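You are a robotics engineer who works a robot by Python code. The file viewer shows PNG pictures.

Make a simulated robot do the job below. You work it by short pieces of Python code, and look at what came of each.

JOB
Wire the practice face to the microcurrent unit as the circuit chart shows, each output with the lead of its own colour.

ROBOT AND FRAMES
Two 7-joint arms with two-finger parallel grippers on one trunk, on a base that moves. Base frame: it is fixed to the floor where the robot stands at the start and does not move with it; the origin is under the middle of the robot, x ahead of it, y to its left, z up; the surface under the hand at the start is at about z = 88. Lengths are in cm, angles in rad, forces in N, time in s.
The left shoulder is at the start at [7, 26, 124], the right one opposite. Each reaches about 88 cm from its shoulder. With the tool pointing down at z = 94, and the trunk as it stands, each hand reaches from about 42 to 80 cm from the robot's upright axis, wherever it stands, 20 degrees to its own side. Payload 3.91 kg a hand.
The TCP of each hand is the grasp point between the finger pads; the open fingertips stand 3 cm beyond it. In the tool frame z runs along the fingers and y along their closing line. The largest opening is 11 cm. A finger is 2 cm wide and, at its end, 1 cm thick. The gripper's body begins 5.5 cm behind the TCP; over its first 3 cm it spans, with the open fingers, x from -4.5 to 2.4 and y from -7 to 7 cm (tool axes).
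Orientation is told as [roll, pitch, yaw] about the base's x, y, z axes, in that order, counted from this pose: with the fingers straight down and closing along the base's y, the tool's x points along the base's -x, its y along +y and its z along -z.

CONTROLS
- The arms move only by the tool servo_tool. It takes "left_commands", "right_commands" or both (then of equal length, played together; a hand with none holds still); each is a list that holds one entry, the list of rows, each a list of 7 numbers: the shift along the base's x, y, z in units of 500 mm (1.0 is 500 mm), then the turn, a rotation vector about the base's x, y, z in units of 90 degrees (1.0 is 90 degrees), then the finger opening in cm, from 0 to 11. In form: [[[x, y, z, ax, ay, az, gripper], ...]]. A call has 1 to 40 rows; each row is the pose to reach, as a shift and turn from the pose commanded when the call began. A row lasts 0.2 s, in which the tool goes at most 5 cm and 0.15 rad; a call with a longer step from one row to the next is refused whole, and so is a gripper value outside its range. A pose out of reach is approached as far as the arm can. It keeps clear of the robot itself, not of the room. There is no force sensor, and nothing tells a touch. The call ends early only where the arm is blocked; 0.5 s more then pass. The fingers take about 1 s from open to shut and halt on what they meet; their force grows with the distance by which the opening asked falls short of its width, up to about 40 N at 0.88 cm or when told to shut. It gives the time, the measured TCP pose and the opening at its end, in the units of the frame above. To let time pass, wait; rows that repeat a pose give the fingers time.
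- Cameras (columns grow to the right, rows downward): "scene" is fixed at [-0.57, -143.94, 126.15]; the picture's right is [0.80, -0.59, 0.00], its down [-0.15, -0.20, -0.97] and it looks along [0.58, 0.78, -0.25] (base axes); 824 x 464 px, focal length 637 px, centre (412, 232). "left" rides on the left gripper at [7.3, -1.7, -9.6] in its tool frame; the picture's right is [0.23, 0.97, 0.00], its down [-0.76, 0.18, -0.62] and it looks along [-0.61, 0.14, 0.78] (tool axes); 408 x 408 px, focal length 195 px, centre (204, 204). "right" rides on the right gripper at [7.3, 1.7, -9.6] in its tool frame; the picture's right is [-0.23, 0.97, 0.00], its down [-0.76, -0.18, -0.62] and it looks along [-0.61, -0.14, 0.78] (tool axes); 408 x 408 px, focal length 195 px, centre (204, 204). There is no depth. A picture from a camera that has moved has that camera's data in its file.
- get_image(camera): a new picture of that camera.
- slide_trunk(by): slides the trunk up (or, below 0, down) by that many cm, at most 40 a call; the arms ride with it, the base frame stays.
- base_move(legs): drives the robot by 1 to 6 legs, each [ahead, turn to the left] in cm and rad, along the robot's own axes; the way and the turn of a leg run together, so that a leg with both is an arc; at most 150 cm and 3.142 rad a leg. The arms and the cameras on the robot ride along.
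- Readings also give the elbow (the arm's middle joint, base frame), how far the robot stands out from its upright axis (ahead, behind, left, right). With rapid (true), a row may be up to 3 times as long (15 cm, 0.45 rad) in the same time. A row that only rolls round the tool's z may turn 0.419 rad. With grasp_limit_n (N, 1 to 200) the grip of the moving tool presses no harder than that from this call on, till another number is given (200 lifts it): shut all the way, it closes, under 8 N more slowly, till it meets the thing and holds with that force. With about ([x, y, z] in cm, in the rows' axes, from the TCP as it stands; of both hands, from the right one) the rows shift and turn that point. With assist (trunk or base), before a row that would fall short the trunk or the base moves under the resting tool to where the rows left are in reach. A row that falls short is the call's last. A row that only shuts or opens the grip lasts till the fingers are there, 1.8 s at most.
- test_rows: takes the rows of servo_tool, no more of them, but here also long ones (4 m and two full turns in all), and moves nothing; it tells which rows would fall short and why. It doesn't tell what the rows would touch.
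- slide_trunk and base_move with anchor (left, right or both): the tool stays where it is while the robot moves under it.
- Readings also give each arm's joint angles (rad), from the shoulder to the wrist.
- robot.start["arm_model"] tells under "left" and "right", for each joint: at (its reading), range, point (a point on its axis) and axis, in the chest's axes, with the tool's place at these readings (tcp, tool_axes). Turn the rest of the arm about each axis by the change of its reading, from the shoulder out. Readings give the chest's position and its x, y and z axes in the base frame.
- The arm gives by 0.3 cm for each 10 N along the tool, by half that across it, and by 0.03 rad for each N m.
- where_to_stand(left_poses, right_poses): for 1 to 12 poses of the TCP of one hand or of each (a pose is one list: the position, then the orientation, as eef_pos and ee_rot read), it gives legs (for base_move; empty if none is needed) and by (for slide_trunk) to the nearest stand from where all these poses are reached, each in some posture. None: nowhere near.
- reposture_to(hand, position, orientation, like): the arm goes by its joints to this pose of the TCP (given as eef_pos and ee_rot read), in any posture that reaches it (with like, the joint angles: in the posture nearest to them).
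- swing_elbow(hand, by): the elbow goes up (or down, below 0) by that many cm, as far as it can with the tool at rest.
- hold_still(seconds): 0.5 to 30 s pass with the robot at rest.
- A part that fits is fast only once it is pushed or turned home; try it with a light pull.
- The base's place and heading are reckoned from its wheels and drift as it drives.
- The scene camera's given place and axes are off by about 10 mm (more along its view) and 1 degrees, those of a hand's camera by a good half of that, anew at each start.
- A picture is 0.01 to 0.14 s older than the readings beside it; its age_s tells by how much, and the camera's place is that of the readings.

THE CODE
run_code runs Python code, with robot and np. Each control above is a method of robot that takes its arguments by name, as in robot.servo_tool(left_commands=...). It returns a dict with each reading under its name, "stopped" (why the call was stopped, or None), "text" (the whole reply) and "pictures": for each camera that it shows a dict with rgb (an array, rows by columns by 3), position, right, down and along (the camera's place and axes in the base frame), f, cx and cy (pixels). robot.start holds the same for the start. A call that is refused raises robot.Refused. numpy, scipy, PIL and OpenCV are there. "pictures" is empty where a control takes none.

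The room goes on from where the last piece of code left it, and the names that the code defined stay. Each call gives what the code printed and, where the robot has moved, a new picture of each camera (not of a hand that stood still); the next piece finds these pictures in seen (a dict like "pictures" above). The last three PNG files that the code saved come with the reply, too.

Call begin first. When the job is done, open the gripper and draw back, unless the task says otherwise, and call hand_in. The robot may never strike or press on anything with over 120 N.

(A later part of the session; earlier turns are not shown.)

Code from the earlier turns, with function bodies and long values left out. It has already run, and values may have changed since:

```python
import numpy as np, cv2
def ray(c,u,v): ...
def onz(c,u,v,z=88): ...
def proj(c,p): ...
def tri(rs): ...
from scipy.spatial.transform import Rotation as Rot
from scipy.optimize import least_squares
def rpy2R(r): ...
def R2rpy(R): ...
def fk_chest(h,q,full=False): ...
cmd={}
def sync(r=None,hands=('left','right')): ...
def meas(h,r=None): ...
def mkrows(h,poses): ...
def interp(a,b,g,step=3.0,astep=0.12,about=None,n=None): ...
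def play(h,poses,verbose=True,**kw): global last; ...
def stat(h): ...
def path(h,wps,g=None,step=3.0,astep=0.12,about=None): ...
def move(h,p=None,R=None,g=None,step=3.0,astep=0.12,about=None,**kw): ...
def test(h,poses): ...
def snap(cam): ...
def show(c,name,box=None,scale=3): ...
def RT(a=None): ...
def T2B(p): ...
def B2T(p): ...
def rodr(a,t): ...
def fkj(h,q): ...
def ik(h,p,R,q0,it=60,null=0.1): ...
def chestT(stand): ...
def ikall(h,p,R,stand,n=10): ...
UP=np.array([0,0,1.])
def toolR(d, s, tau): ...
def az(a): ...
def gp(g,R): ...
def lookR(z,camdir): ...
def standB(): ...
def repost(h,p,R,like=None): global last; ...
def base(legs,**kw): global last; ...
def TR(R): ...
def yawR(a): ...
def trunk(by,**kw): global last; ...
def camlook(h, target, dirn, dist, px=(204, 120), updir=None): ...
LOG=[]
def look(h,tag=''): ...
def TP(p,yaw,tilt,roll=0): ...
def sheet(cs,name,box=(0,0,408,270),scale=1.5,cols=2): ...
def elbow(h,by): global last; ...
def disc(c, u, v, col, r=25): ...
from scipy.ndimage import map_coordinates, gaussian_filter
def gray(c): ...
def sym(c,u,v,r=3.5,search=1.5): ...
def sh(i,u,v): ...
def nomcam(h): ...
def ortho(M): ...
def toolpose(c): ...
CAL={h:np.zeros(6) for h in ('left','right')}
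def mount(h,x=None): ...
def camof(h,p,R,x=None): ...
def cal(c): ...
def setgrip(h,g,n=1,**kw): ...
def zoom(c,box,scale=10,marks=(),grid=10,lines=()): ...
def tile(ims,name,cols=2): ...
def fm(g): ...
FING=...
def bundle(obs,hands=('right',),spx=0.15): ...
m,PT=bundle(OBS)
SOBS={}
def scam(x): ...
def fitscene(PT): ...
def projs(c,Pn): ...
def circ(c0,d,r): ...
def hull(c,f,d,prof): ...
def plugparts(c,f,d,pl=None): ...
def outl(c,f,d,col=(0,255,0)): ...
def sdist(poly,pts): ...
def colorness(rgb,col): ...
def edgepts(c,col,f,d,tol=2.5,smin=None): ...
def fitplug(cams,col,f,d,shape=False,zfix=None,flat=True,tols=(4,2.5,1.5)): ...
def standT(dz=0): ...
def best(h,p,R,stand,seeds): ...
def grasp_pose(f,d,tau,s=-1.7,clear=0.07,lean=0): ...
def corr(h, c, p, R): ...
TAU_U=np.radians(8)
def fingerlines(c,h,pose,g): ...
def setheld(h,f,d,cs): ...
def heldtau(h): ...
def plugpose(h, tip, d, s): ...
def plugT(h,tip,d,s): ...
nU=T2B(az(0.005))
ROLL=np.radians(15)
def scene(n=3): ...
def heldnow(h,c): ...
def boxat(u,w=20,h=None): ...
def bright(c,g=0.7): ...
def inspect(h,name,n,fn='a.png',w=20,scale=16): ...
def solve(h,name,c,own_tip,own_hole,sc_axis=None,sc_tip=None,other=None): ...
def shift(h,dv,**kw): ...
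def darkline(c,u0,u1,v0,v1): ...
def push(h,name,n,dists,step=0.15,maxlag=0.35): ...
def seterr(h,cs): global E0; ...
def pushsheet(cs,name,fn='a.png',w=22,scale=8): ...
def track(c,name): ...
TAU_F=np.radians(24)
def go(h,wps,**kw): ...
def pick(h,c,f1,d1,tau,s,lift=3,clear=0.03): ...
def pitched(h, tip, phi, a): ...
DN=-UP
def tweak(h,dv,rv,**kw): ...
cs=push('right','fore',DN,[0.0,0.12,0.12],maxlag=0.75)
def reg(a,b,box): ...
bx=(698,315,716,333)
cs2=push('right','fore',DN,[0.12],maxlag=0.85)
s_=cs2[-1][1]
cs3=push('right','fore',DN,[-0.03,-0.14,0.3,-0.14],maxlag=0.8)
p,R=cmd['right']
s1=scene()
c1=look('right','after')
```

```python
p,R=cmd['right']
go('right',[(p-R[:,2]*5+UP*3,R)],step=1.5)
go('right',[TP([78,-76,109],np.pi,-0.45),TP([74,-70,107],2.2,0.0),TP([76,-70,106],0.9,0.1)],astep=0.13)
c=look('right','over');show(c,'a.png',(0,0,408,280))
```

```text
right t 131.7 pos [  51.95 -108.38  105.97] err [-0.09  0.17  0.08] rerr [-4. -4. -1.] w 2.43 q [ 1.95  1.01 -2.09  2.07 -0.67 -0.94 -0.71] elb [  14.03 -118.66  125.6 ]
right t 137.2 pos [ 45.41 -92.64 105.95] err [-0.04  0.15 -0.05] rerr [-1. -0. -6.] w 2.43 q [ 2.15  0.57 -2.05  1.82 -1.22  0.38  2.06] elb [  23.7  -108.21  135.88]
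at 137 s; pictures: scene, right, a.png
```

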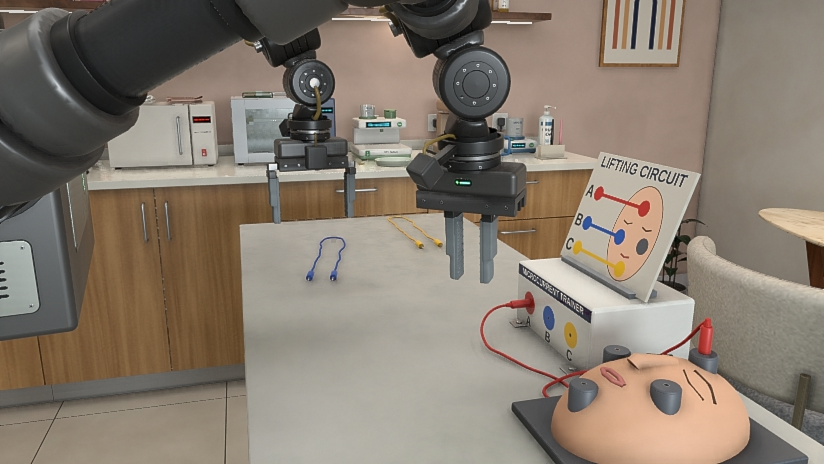

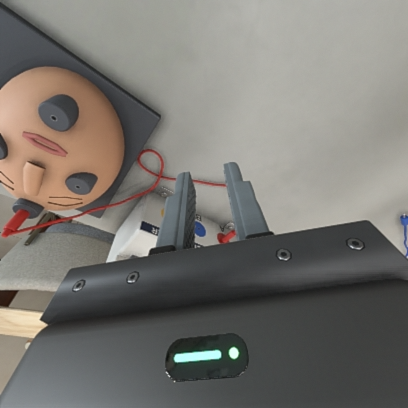

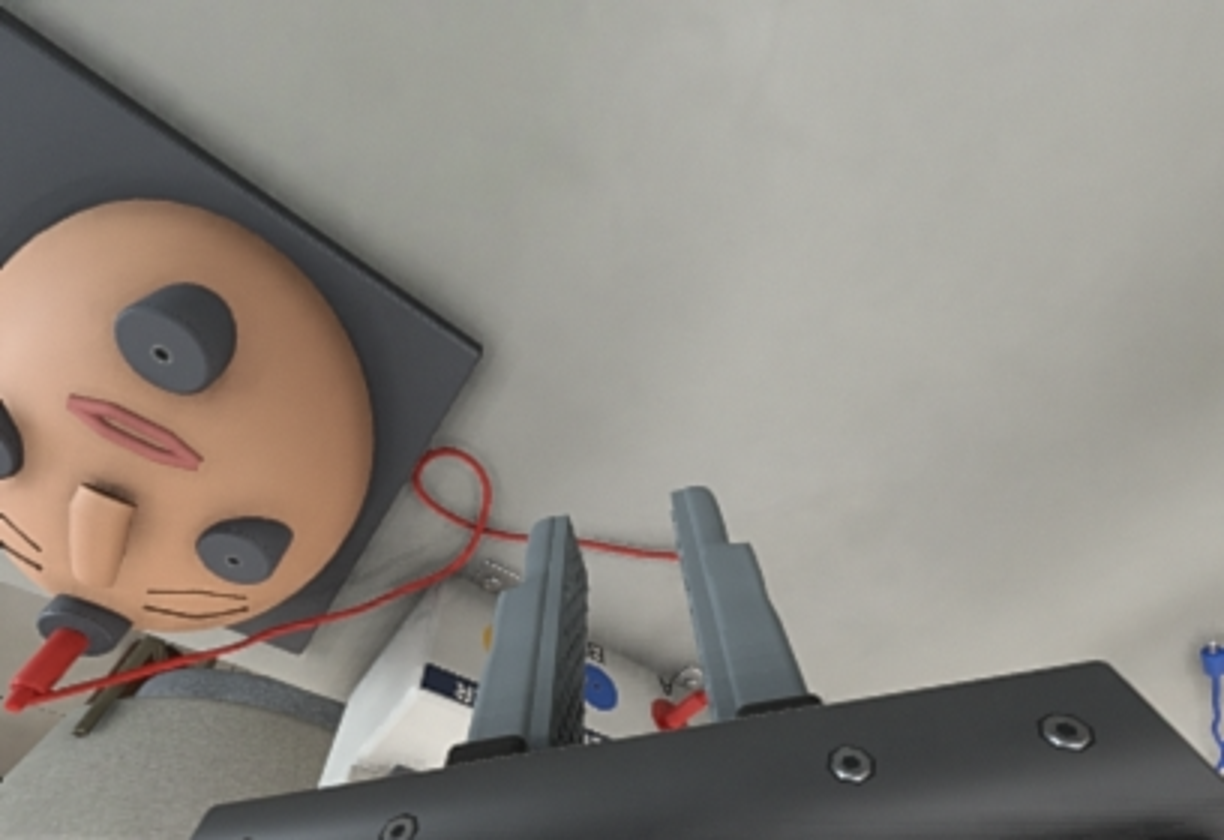

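```python
s0=standT()
seeds=[[1.8,.3,-2,1.5,-1.1,0,2.5],[1.2,.3,-1.2,1.5,-1.1,-1,1],[1.4,.5,-1.7,1.3,0,-1,-1.7],[1.7,.8,-2,.7,-1,0.5,0.5]]
tk=dict(yelN=gp([89.7,-2,88.4],toolR([0,-1,0],-UP,TAU_U)),yelF=gp([94,-2,88.4],toolR([0,-1,0],-UP,TAU_U)),blue=gp([63,-20,88.4],toolR([-.2,-1,0],-UP,TAU_U)),
 B=gp([90.2,-58.3,92],toolR([1,0,0],[0,-.27,-1],TAU_U)),C=gp([90.2,-64.5,92],toolR([1,0,0],[0,-.27,-1],TAU_U)),
 cL=gp([90,-78,98],toolR(DN,az(-0.4),TAU_F)),chin=gp([83.7,-82.3,97],toolR(DN,az(-0.5),TAU_F)))
for hd in (-0.35,-0.55):
  for z in (116,):
    print(hd,z)
    for n,(p,R) in tk.items(): print('  ',n,best('left',p,R,(s0[0],s0[1],hd,z),seeds))
```

```text
-0.35 116
   yelN None
   yelF (np.float64(0.2), array([ 1.13,  0.81,  0.56,  0.45, -0.45, -1.81, -1.69]), array([ 66.95, -13.05, 107.73]))
   blue (np.float64(0.01), array([ 0.72,  1.61, -0.69,  2.36, -1.46,  0.12,  0.93]), array([ 49.99,   3.08, 117.16]))
   B (np.float64(0.21), array([ 1.73,  0.44, -1.78,  1.25, -1.19,  0.15,  2.79]), array([ 72.6 , -31.45, 121.08]))
   C (np.float64(0.23), array([ 1.71,  0.27, -1.75,  1.05, -1.21,  0.16,  2.77]), array([ 72.17, -37.91, 120.53]))
   cL (np.float64(0.59), array([ 1.19,  0.18, -1.2 ,  1.5 , -0.44, -1.28, -1.53]), array([ 69.74, -40.12, 103.21]))
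   chin (np.float64(0.52), array([ 1.16,  0.11, -1.24,  1.58, -0.39, -1.32, -1.57]), array([ 68.51, -42.55, 101.85]))
-0.55 116
   yelN (np.float64(0.05), array([ 1.87,  1.23, -2.48,  0.45, -1.41,  0.74, -0.24]), array([ 69.77, -13.07, 118.  ]))
   yelF (np.float64(0.18), array([ 0.96,  1.1 ,  0.88,  0.34, -0.92, -1.83, -1.36]), array([ 68.67, -12.6 , 108.99]))
   blue (np.float64(0.1), array([ 0.48,  2.12, -1.06,  2.41, -0.78,  0.08,  0.79]), array([ 51.  ,  -3.08, 132.17]))
   B (np.float64(0.08), array([ 1.76,  0.78, -1.77,  1.54, -1.22,  0.07,  2.92]), array([ 76.25, -29.48, 120.87]))
   C (np.float64(0.07), array([ 1.71,  0.62, -1.71,  1.39, -1.25,  0.05,  2.93]), array([ 76.78, -35.45, 120.22]))
   cL (np.float64(0.57), array([ 1.03,  0.42, -0.98,  1.74, -0.44, -1.44, -1.62]), array([ 72.66, -40.75,  99.2 ]))
   chin (np.float64(0.53), array([ 1.04,  0.34, -1.08,  1.8 , -0.39, -1.48, -1.63]), array([ 71.79, -43.52,  98.63]))
at 137 s; pictures: none, as the robot has not moved
```

```python
go('right',[TP([64,-69,107],1.7,0.0)])
base([[0,-0.42]])
print(standT(),B2T(cmd['left'][0]),B2T(cmd['right'][0]))
```

```text
right t 139.0 pos [ 34.64 -87.43 107.01] err [0.01 0.08 0.01] rerr [-4. -4.  2.] w 2.43 q [ 2.26  0.56 -1.97  2.24 -1.21  0.44  1.66] elb [  21.74 -107.35  139.46]
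base None [ 19.2  -53.69   0.  ] -0.267 [53.0, 28.4, 45.1, 51.4]
(np.float64(19.297845646295368), np.float64(-53.9651151523997), np.float64(-0.26728094740206265), np.float64(118.92)) [ 67.92 -50.75 105.05] [ 54.15 -86.03 106.95]
at 141 s; pictures: scene, right, left
```

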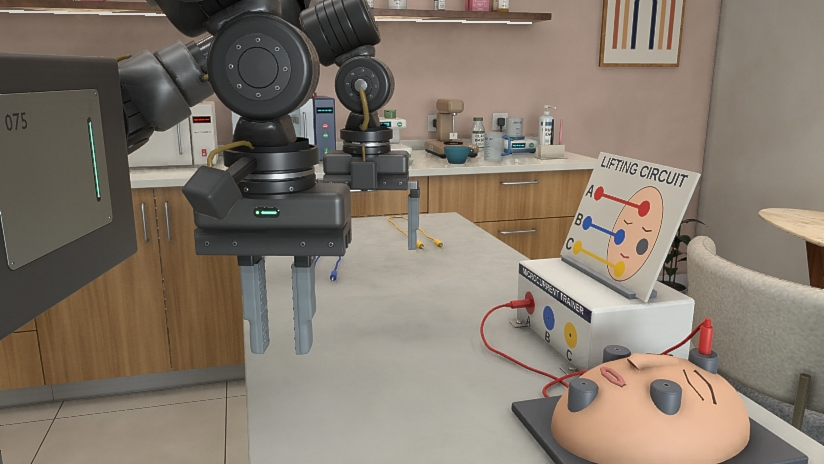

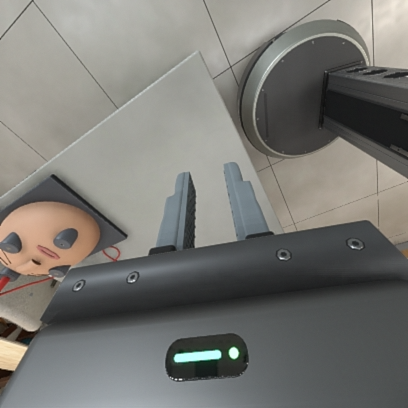

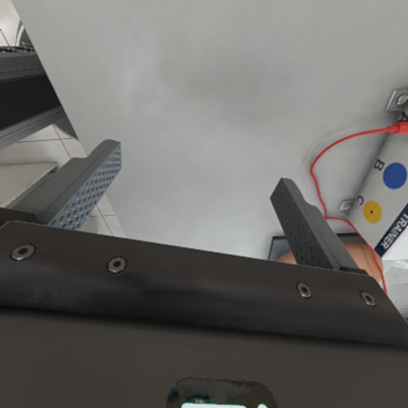

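```python
go('right',[TP([42,-100,104],1.0,0.0)])
cs=[look('left','cal')]
for w in [TP([80,-56,101],-0.9,0.2),TP([82,-60,98],-0.45,0.3),TP([80,-68,106],-0.6,0.2),TP([80,-77,107],-1.0,0.3),TP([78,-76,107],-1.7,0.3)]:
    go('left',[w]); cs.append(look('left','cal'))
sheet(cs,'a.png');print([c['id'] for c in cs])
tile([zoom(cs[1],(95,130,145,180),12),zoom(cs[1],(255,165,305,215),12)],'b.png')
```

```text
right t 143.0 pos [   2.86 -108.12  103.97] err [-0.03  0.3  -0.03] rerr [ 5. -6.  9.] w 2.43 q [ 2.44  1.1  -2.18  2.49 -1.39  0.37  1.6 ] elb [ -19.69 -116.77  132.69]
left t 145.3 pos [ 54.4  -81.08 101.01] err [0.15 0.11 0.01] rerr [ 2.  4. -1.] w 10.99 q [ 1.94  0.35 -1.94  1.62 -1.16  0.22  2.22] elb [ 53.72 -52.88 131.28]
left t 146.6 pos [ 54.74 -85.61  98.06] err [0.07 0.04 0.06] rerr [-1.  1. -1.] w 10.99 q [ 1.86  0.24 -1.92  1.54 -1.17  0.02  2.69] elb [ 52.51 -57.41 128.35]
left t 148.0 pos [ 49.86 -92.23 105.83] err [-0.04  0.15 -0.17] rerr [ 5. -4. -1.] w 10.99 q [ 1.98 -0.   -1.9   1.22 -1.28  0.34  2.49] elb [ 46.08 -63.77 133.11]
left t 149.3 pos [  46.53 -100.8   106.73] err [-0.11 -0.03 -0.27] rerr [ 3. -0.  2.] w 10.99 q [ 1.97 -0.19 -1.96  0.94 -1.13  0.46  2.09] elb [ 41.14 -69.05 132.16]
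left t 150.8 pos [ 45.13 -99.13 106.83] err [-0.01 -0.02 -0.17] rerr [ 0. -3.  1.] w 10.99 q [ 2.01 -0.13 -2.07  1.03 -0.94  0.7   1.51] elb [ 42.66 -67.26 133.47]
[71, 72, 73, 74, 75, 76]
at 151 s; pictures: scene, right, left, a.png, b.png
```

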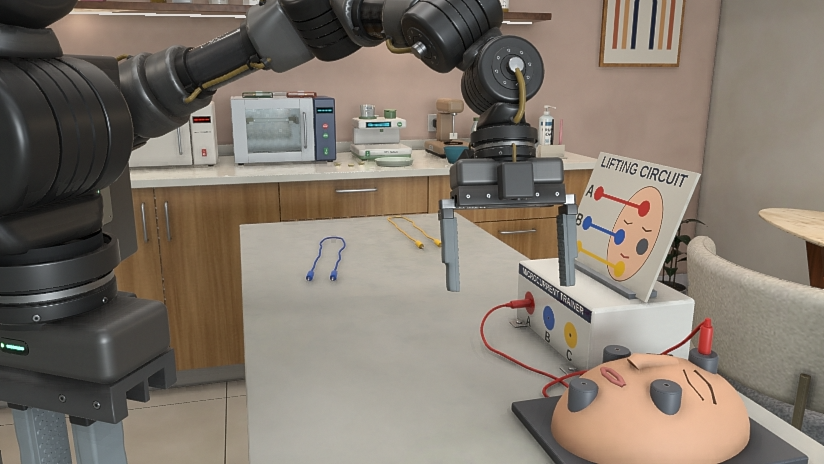

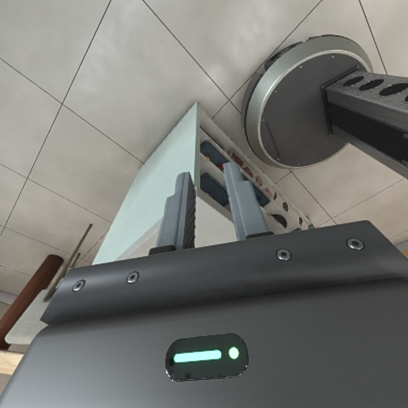

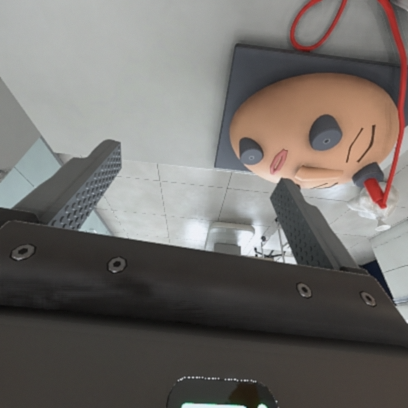

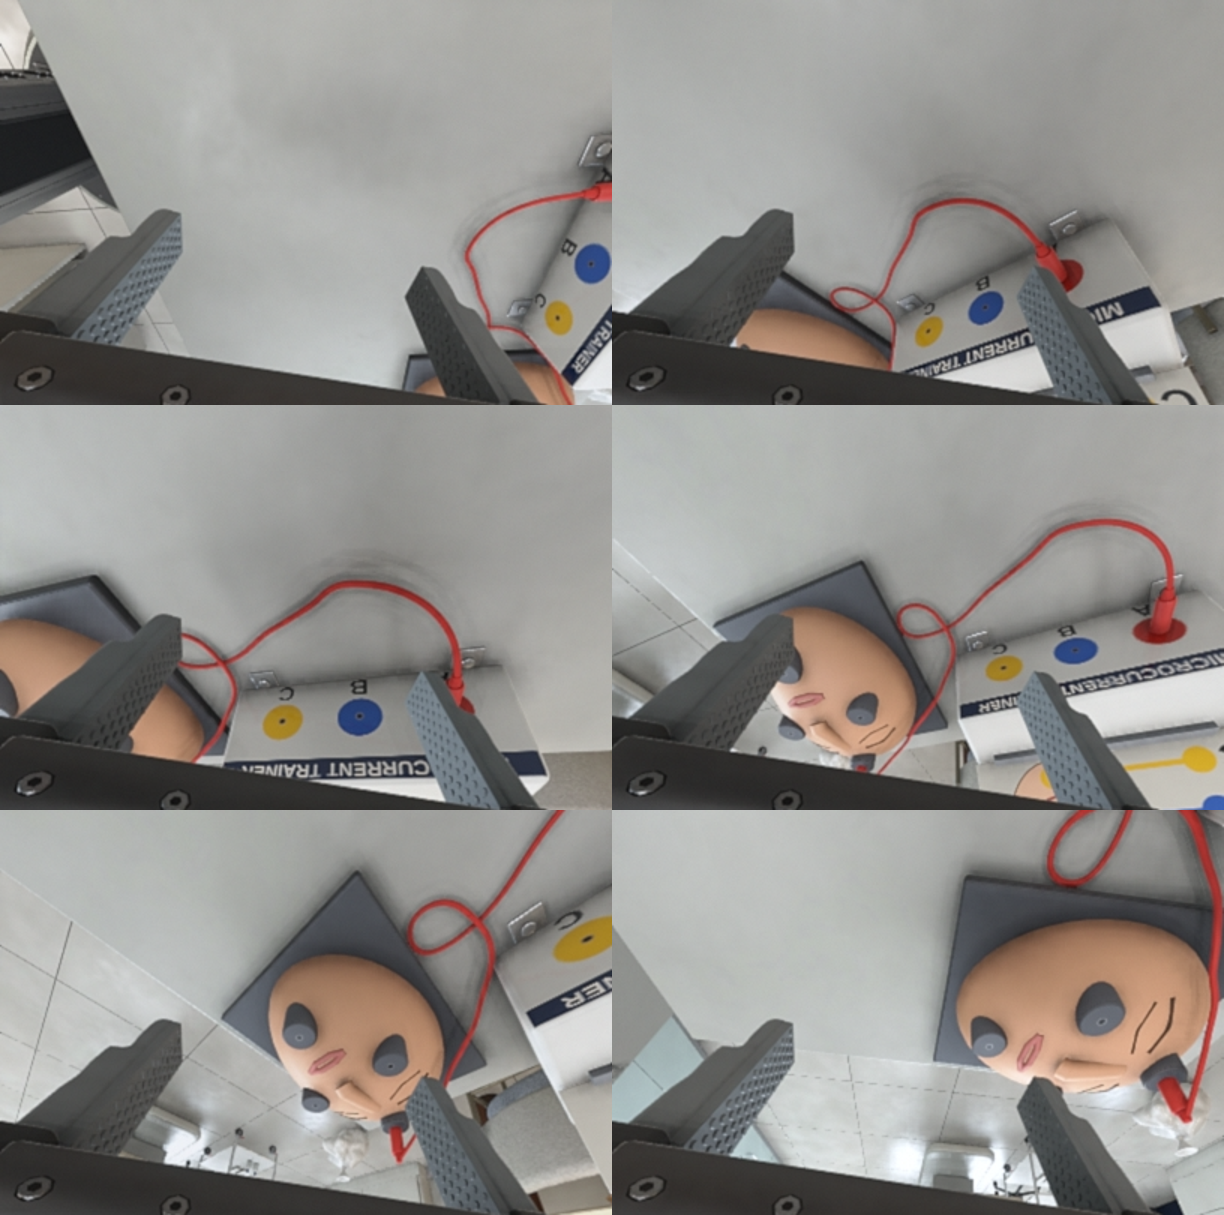

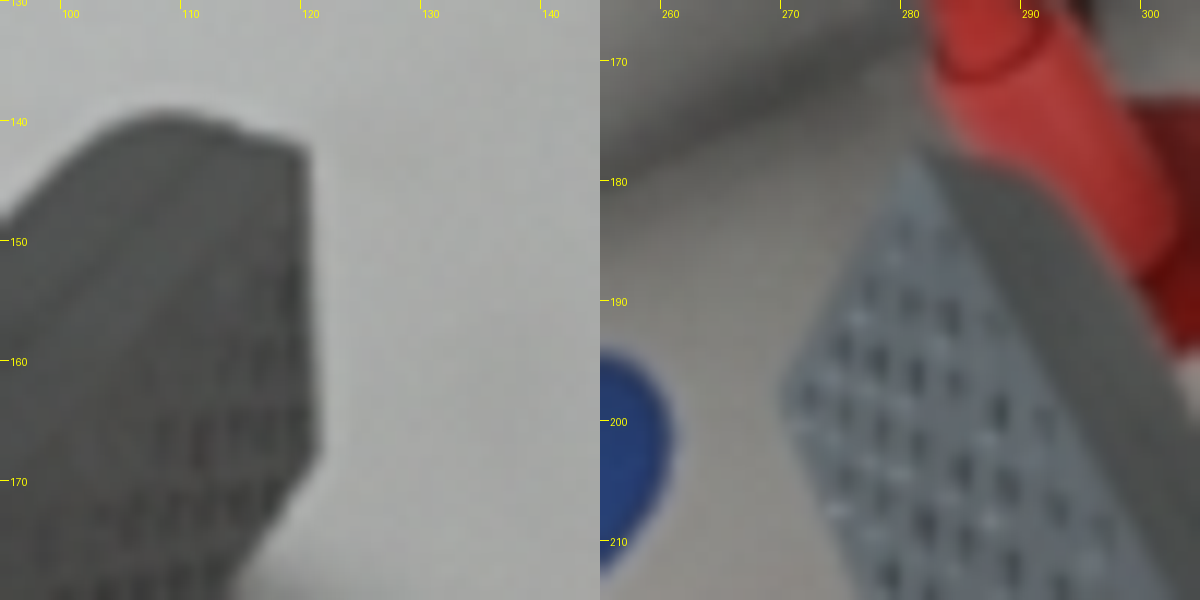

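```python
FING['left']=[([1,-5.495,3],(120.7,142.3)),([-1,-5.495,3],(121.7,168.0)),([1,5.495,3],(281.3,177.2)),([-1,5.495,3],(269.7,197.7))]
raw={71:(0,dict(B=(591,264),C=(557,317))),72:(1,dict(B=(986,307),C=(928,331))),73:(2,dict(B=(360,716),C=(282,721))),74:(3,dict(B=(1076,650),C=(1003,668),cL=(860,716))),75:(4,dict(C=(587,939),chin=(298,1036),cL=(390,1065),cR=(314,1106))),76:(5,dict(chin=(989,1045),cL=(1102,1022)))}
OL=[]
for i,(k,d) in raw.items():
    for n,uv in d.items():
        u0=sh(k,*uv); u,f=sym(LOG[i],*u0,r=3.0,search=1.0); print(i,n,u,np.round(u-u0,1),round(f,2))
        if f<0.35: OL.append((i,n,u))
def relocate(obs,h,PT0,fitmount=True):
    ids=sorted({o[0] for o in obs});tp={i:toolpose(LOG[i]) for i in ids};c0=np.mean(list(PT0.values()),0)
    def W(x,p): return RT(x[9])@(p-c0)+c0+x[6:9]
    def res(x):
        D=x[10:].reshape(-1,6);cams={i:camof(h,tp[i][0]+D[k,:3],Rot.from_rotvec(D[k,3:]).as_matrix()@tp[i][1],x[:6]) for k,i in enumerate(ids)}
        r=[(proj(cams[i],W(x,PT0[n]))-u)/0.3 for i,n,u in obs]
        rf=[(proj(camof(h,np.zeros(3),np.eye(3),x[:6]),P_)-u)/0.5 for P_,u in FING[h]]
        pr=x[:6]/([.5]*3+[.01]*3) if fitmount else (x[:6]-CAL[h])/1e-4
        return np.r_[np.ravel(r),np.ravel(D/([.055]*3+[.0012]*3)),pr,x[6:10]/[3,3,.1,.05],np.ravel(rf)]
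    o=least_squares(res,np.r_[CAL[h],np.zeros(4+6*len(ids))],loss='soft_l1',f_scale=2,x_scale='jac');x=o.x
    r=o.fun[:2*len(obs)]*.3;D=x[10:].reshape(-1,6);sd=np.sqrt(np.diag(np.linalg.inv(o.jac.T@o.jac)))
    print('rms',np.sqrt((r**2).mean()).round(2),'max',np.abs(r).max().round(2),'pose',D[:,:3].std().round(3),'finger',o.fun[-8:]*.5)
    print('mount',x[:3],x[3:6]*1000,'shift',B2T(x[6:9]),'turn',round(x[9]*1000,1),'sd',sd[:3],sd[3:6]*1000,sd[6:9],round(sd[9]*1000,1))
    return x[:6],{n:W(x,p) for n,p in PT0.items()},x[9]
PT0=dict(PT);nU0=nU.copy()
CAL['left'],PT,dth=relocate(OL,'left',PT0)
nU=RT(dth)@nU0
SC=fitscene(PT)
for n,p in PT.items(): print(n,B2T(p))
```

```text
71 B [393.99 175.99] [-0. -0.] 0.05
71 C [371.76 212.03] [0.4 0.7] 0.01
72 B [248.75 204.93] [-0.6  0.3] 0.09
72 C [210.86 220.71] [0.2 0. ] 0.03
73 B [239.76 207.42] [-0.2  0.1] 0.02
73 C [188.25 210.84] [0.3 0.2] 0.01
74 B [308.82 163.45] [-0.5  0.1] 0.07
74 C [261.04 175.24] [ 0.4 -0.1] 0.0
74 cL [165.54 208.72] [0.2 1.4] 0.07
75 C [391.57  86.05] [0.2 0.1] 0.0
75 chin [199.59 151.85] [0.9 1.2] 0.17
75 cL [260.37 170.99] [0.4 1. ] 0.02
75 cR [210.35 197.07] [ 1.  -0.3] 0.32
76 chin [253.39 157.38] [2.1 0.7] 0.84
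76 cL [326.56 141.21] [-0.1 -0.1] 0.05
rms 0.13 max 0.41 pose 0.041 finger [ 0.52 -0.7   0.4   1.07 -0.1  -0.36 -0.71  0.98]
mount [-0.56  0.32  0.58] [ 5.04 -2.38 -2.94] shift [-0.03 -0.15  0.04] turn -2.1 sd [0.05 0.06 0.05] [3.09 3.53 2.39] [0.05 0.05 0.06] 2.8
scene [ 0.35 -0.15 -0.63] [-0.8  -2.52  6.33] res [-0.12 -0.03 -0.09 -0.07  0.17  0.    0.02  0.01  0.08  0.28  0.1   0.02 -0.17 -0.21]
A [ 91.89 -52.26  92.05]
B [ 91.92 -58.43  92.06]
C [ 92.01 -64.61  92.04]
cL [ 90.   -78.22  96.25]
cR [ 90.03 -86.61  96.32]
chin [ 83.64 -82.45  95.19]
fore [ 97.59 -82.38  96.91]
at 151 s; pictures: none, as the robot has not moved
```

```python
ZP=88.45
go('left',[TP([74,-55,107],-1.7,0.1),TP([69,-30,103],-1.7,0.1)],g=3.0)
c0=look('left','blue')
go('left',[TP([67.5,-19,97],-1.79,0.14)])
c=look('left','blue');cc=cal(c);s_=scene()
tile([zoom(cc,(130,110,270,220),6),zoom(cal(c0),(130,0,270,110),6)],'a.png')
```

```text
left t 155.4 pos [ 53.52 -52.74 102.89] err [ 0.09  0.23 -0.11] rerr [-2. -1.  2.] w 2.99 q [ 2.32  1.   -2.2   2.22 -1.26  0.34  1.3 ] elb [ 52.45 -26.95 132.92]
left t 157.0 pos [ 56.2  -42.11  96.87] err [ 0.18  0.07 -0.13] rerr [-2.  2. -2.] w 2.99 q [ 2.34  1.33 -2.33  2.13 -1.38  0.24  0.81] elb [ 48.97 -17.19 124.94]
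at 157 s; pictures: scene, left, a.png
```

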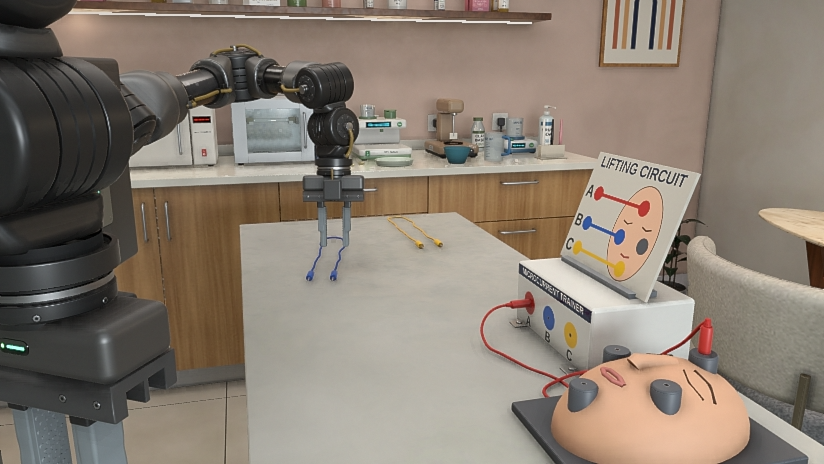

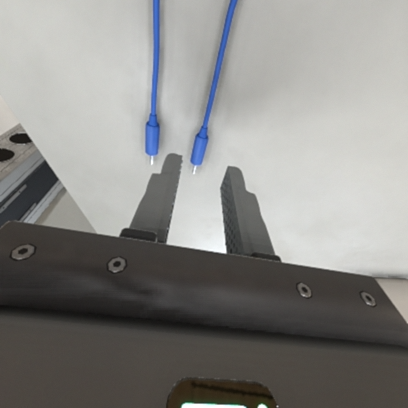

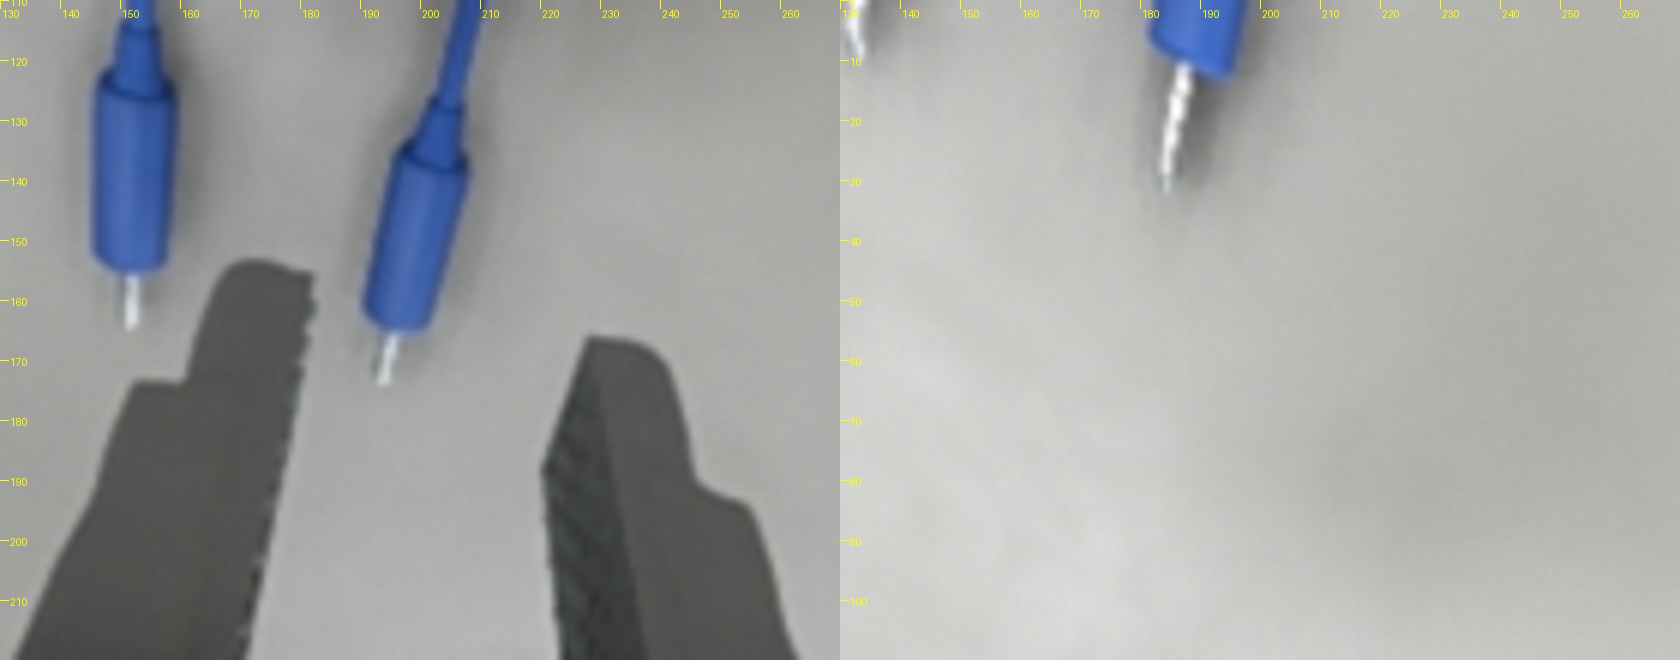

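```python
p_,e=tri([ray(cal(c0),184.3,32),ray(cc,193.8,173.6)]);print(B2T(p_),e)
def guess(k,uf,ub):
    f0=onz(k,*uf,ZP);b0=onz(k,*ub,ZP);return f0,(f0-b0)/np.linalg.norm(f0-b0)
f,d=fitplug([cc],'b',*guess(cc,(196,161.5),(202,135)),zfix=ZP)
fitplug([cc],'b',f,d)
p,R=grasp_pose(f,d,TAU_U,s=-1.8)
go('left',[corr('left',c,p+[0,0,2.0],R)],step=1.5)
c=look('left','hover');cc=cal(c);s_=scene()
f1,d1=fitplug([cc],'b',f,d,zfix=ZP)
fitplug([cc],'b',f,d);fitplug([cc,cal(LOG[-2])],'b',f,d)
tile([zoom(cc,(160,120,250,210),7,lines=outl(cc,f1,d1)+fingerlines(cc,'left',toolpose(c),2.99)),zoom(s_,boxat(proj(s_,f1)-[0,8],22),14,lines=outl(s_,f1,d1)+fingerlines(s_,'left',toolpose(c),2.99))],'a.png')
```

```text
[ 66.36 -23.53  88.56] [np.float64(0.0015079747957236543), np.float64(0.0015079747956962455)]
plug [ 66.61 -22.28  88.45] az -1.79 el -0.0 rms 0.22 
plug [ 66.59 -22.44  88.21] az -1.79 el -0.0 rms 0.17 
left t 158.5 pos [ 55.17 -42.97  93.09] err [ 0.1   0.21 -0.1 ] rerr [-2.  4. -2.] w 2.99 q [ 2.22  1.31 -2.34  2.16 -1.26  0.15  0.85] elb [ 49.61 -17.86 124.3 ]
plug [ 66.57 -22.22  88.45] az -1.789 el -0.0 rms 0.24 
plug [ 66.56 -22.35  88.28] az -1.789 el -0.0 rms 0.19 
plug [ 66.57 -22.47  88.13] az -1.789 el 0.0 rms 0.28
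at 159 s; pictures: scene, left, a.png
```

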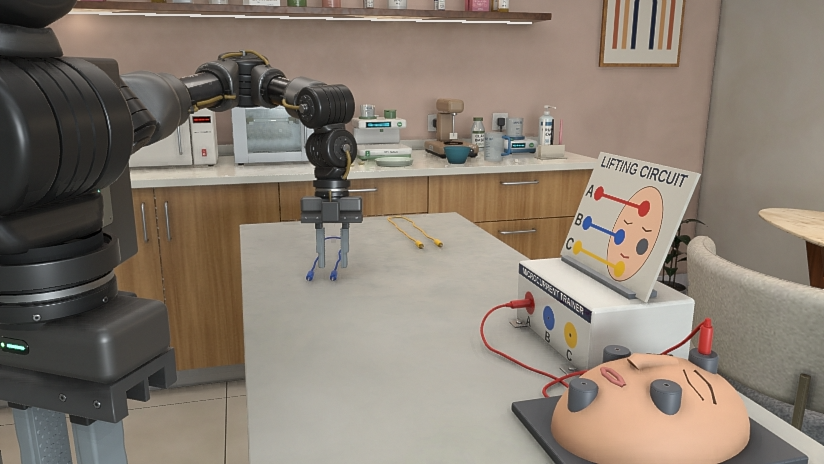

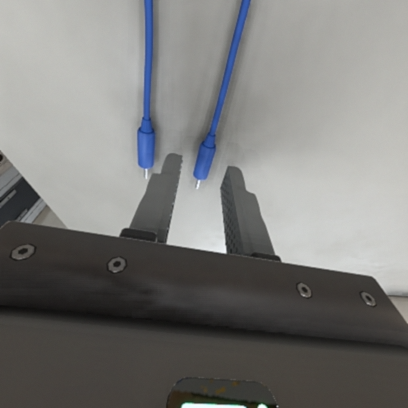

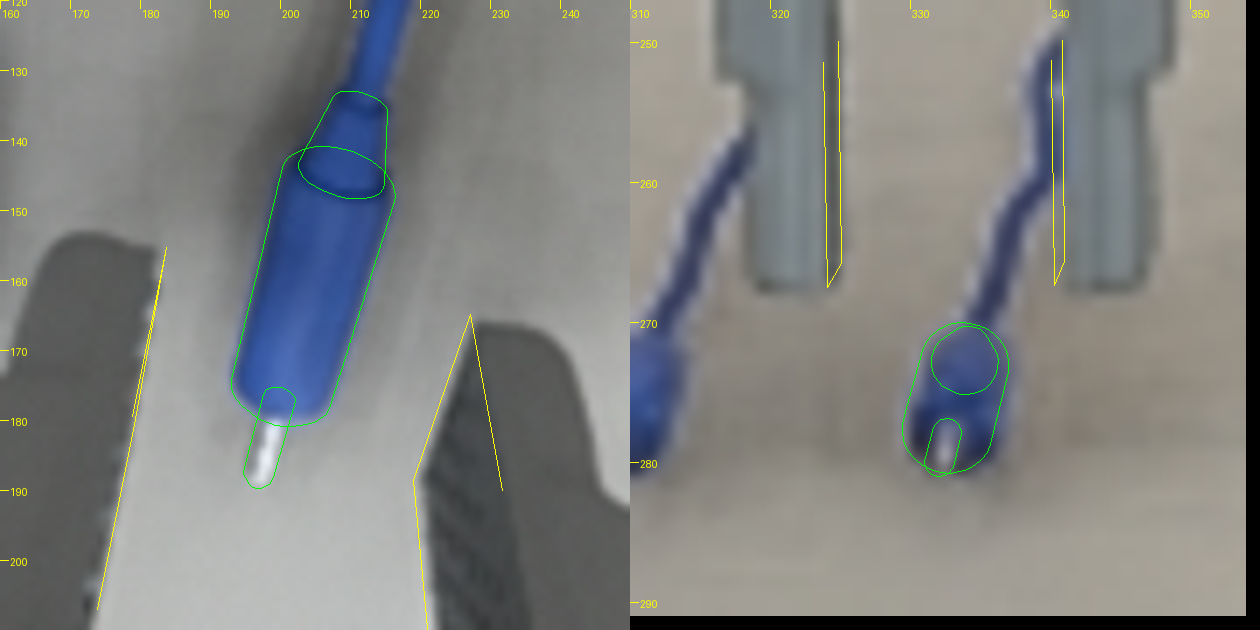

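```python
cd,sd_=pick('left',c,f1,d1,TAU_U,-1.8)
```

```text
left t 160.0 pos [ 55.22 -43.06  91.12] err [0.06 0.14 0.02] rerr [-7. -3.  2.] w 2.99 q [ 2.08  1.32 -2.27  2.15 -1.23  0.08  0.83] elb [ 50.   -17.95 123.24]
left t 162.2 pos [ 55.19 -43.11  91.01] err [ 0.03  0.09 -0.09] rerr [ 2.  2. -0.] w 1.09 q [ 2.08  1.32 -2.27  2.14 -1.23  0.08  0.84] elb [ 50.16 -18.17 123.09]
left t 163.6 pos [ 55.26 -43.06  94.16] err [0.1  0.14 0.06] rerr [ 2.  2. -0.] w 1.09 q [ 2.15  1.33 -2.22  2.17 -1.32  0.15  0.86] elb [ 49.6  -18.04 123.72]
held [-1.75 -0.08  2.93] [-0.99 -0.    0.14]
at 164 s; pictures: scene, left, a.png
```

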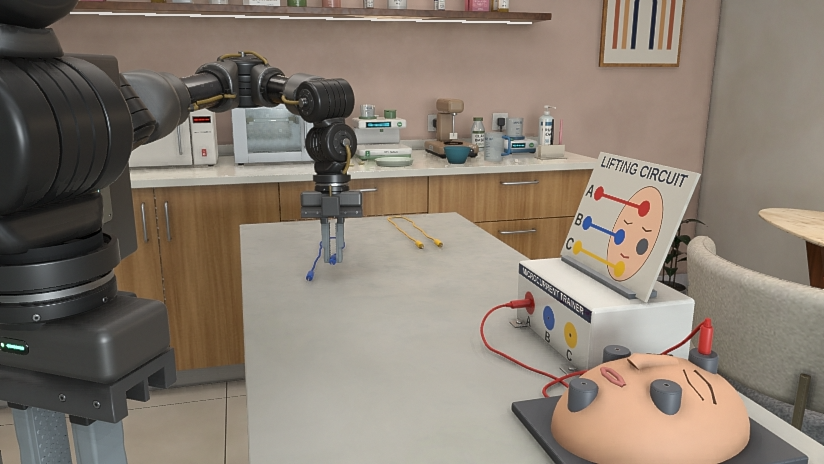

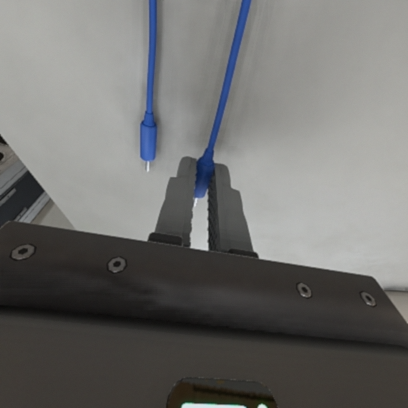

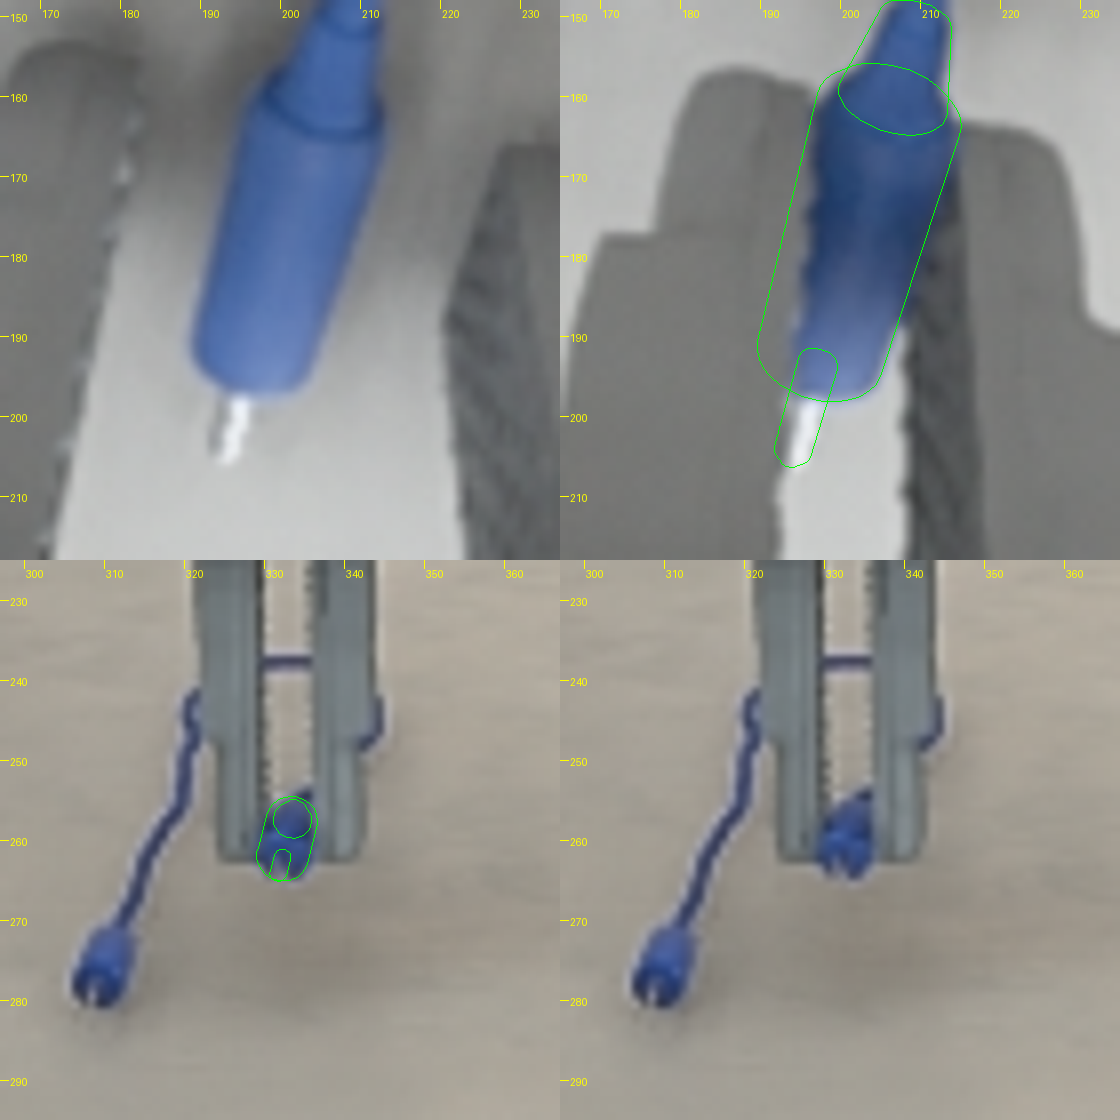

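```python
sL=T2B([0,-np.sin(ROLL),-np.cos(ROLL)])
wps=[plugT('left',[70,-35,95],az(-1.4),-UP),plugT('left',[77,-52,97],az(-0.9),-UP),plugT('left',[83,-61,97],az(-0.3),[0,-.2,-1]),plugpose('left',PT['B']-3*nU+UP*2,nU,sL),plugpose('left',PT['B']-2*nU,nU,sL)]
go('left',wps,step=2.0,astep=0.1)
```

```text
left t 170.1 pos [ 59.59 -85.02  94.55] err [ 0.02  0.13 -0.08] rerr [-2. -3. -2.] w 1.09 q [ 1.76  0.34 -1.93  1.34 -1.03  0.18  2.92] elb [ 54.42 -54.31 124.85]
at 170 s; pictures: scene, left
```

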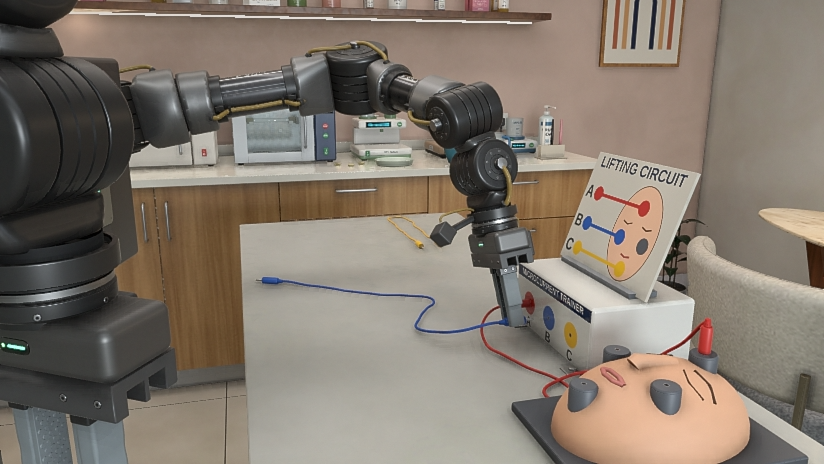

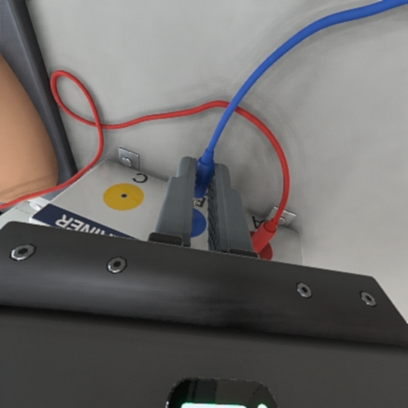

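```python
go('left',[plugpose('left',PT['B']-0.5*nU,nU,sL)],step=0.6)
c,s_=inspect('left','B',nU)
print(B2T(onz(SC,257,280.5,ZP)),B2T(onz(SC,279,281,ZP)))
```

```text
left t 171.1 pos [ 61.04 -85.62  94.56] err [ 0.07  0.07 -0.07] rerr [-2. -3. -2.] w 1.09 q [ 1.76  0.31 -1.94  1.25 -1.02  0.21  2.87] elb [ 54.23 -55.09 124.83]
tip-hole (table) [-0.44  0.06 -0.09] dir [1. 0. 0.]
pred own tip [193.76 205.58] hole [191.71 209.52] scene tip [545.3 318.7] hole [548.4  317.99]
[ 53.01 -20.32  88.45] [ 56.88 -21.6   88.45]
at 171 s; pictures: scene, left, a.png
```

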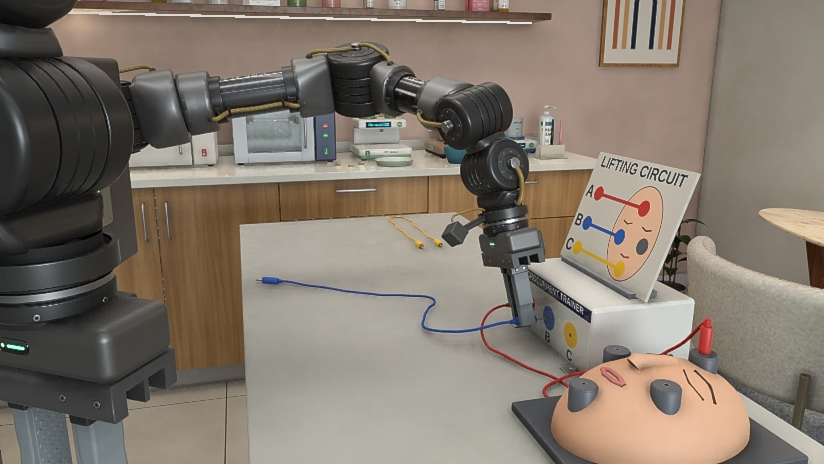

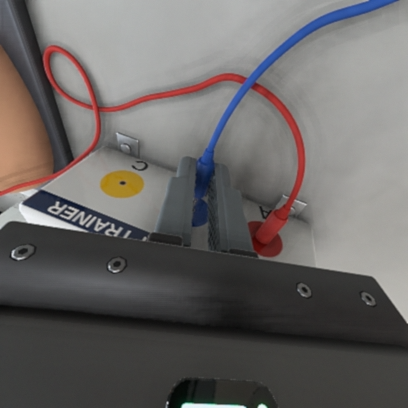

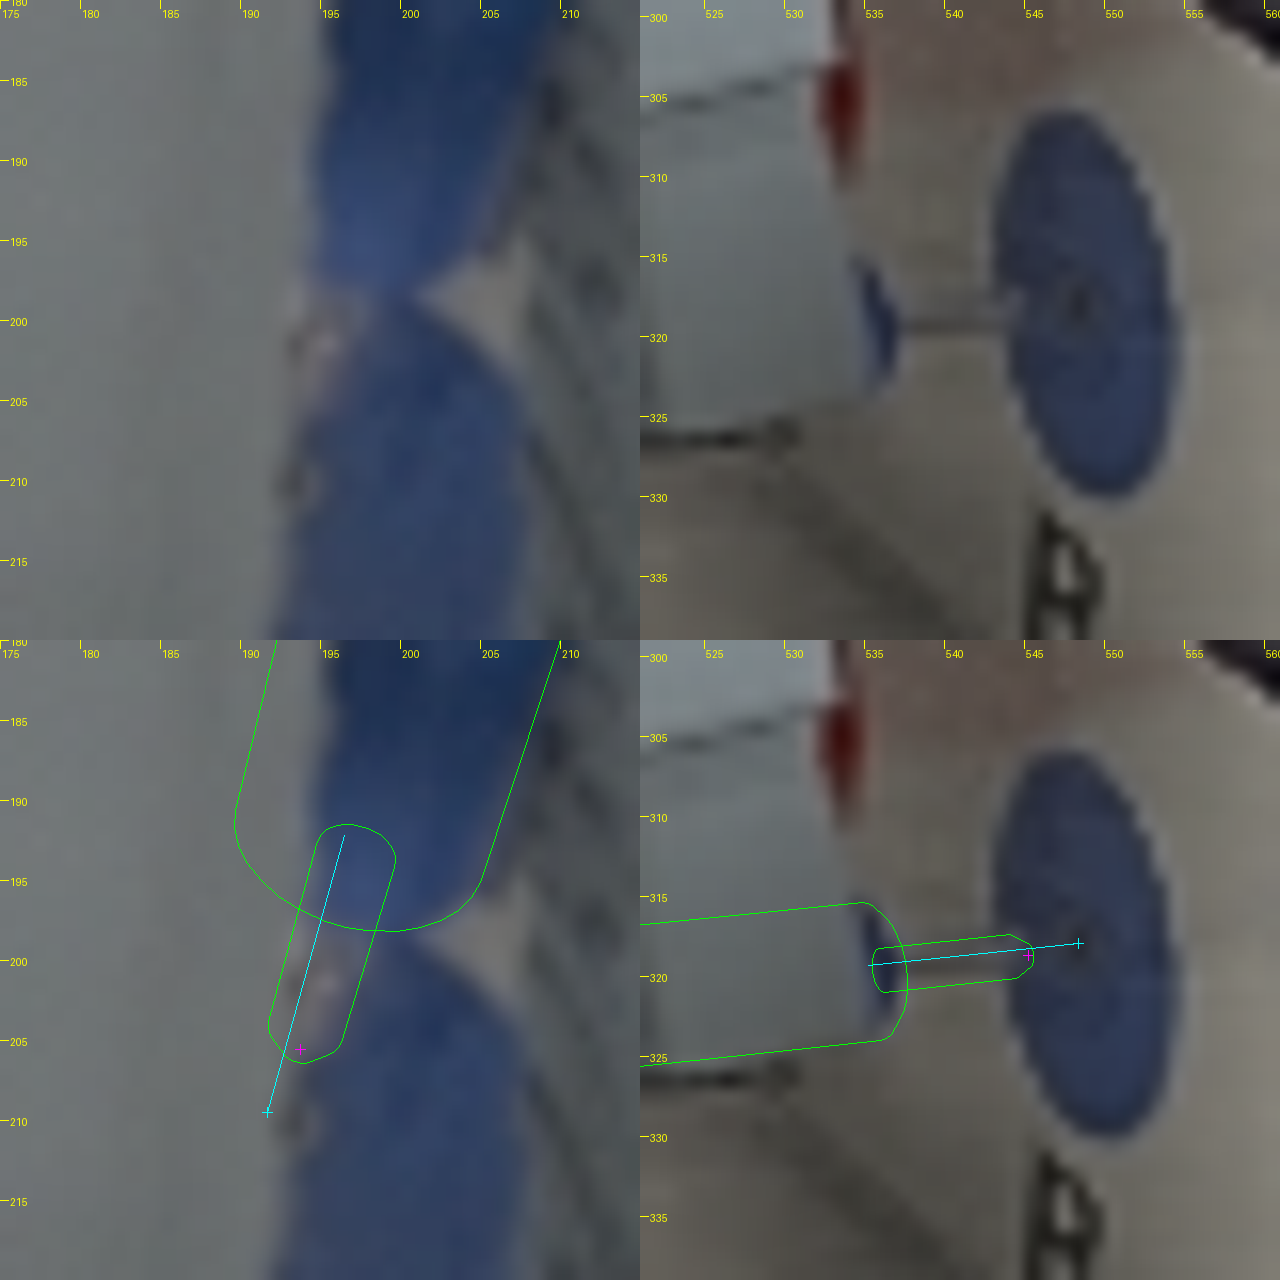

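```python
def infer(c,name,refs):
    k=cal(c);ds=[]
    for n in refs:
        u0=proj(k,PT[n]);u,f=sym(c,*u0,r=3.2,search=1.5);print(n,u-u0,round(f,2));ds.append(u-u0)
    return proj(k,PT[name])+np.mean(ds,0)
uh=infer(c,'B',['C']);print(uh,darkline(s_,538,542,315,324))
off=solve('left','B',c,(193.8,205.6),uh,sc_axis=(540,319.1))
shift('left',-off-0.2*nU,step=0.2)
c,s_=inspect('left','B',nU)
uh=infer(c,'B',['C']);print(uh,darkline(s_,540,543,315,323))
```

```text
C [-0.04  0.38] 0.01
[191.66 209.91] (540.0, np.float64(318.9540364476606))
solved tip-hole (table) [-0.5   0.06 -0.06] adj [-0.07  0.    0.03]
left t 171.8 pos [ 61.32 -85.76  94.62] err [ 0.09  0.1  -0.07] rerr [-2. -3. -2.] w 1.09 q [ 1.76  0.3  -1.94  1.24 -1.03  0.22  2.86] elb [ 54.21 -55.51 124.62]
tip-hole (table) [-0.14 -0.03 -0.02] dir [1. 0. 0.]
pred own tip [193.76 205.58] hole [193.74 207.  ] scene tip [547.57 318.27] hole [548.4  317.99]
C [-0.18  0.11] 0.0
[193.56 207.11] (541.5, np.float64(318.1327957617562))
at 172 s; pictures: scene, a.png
```

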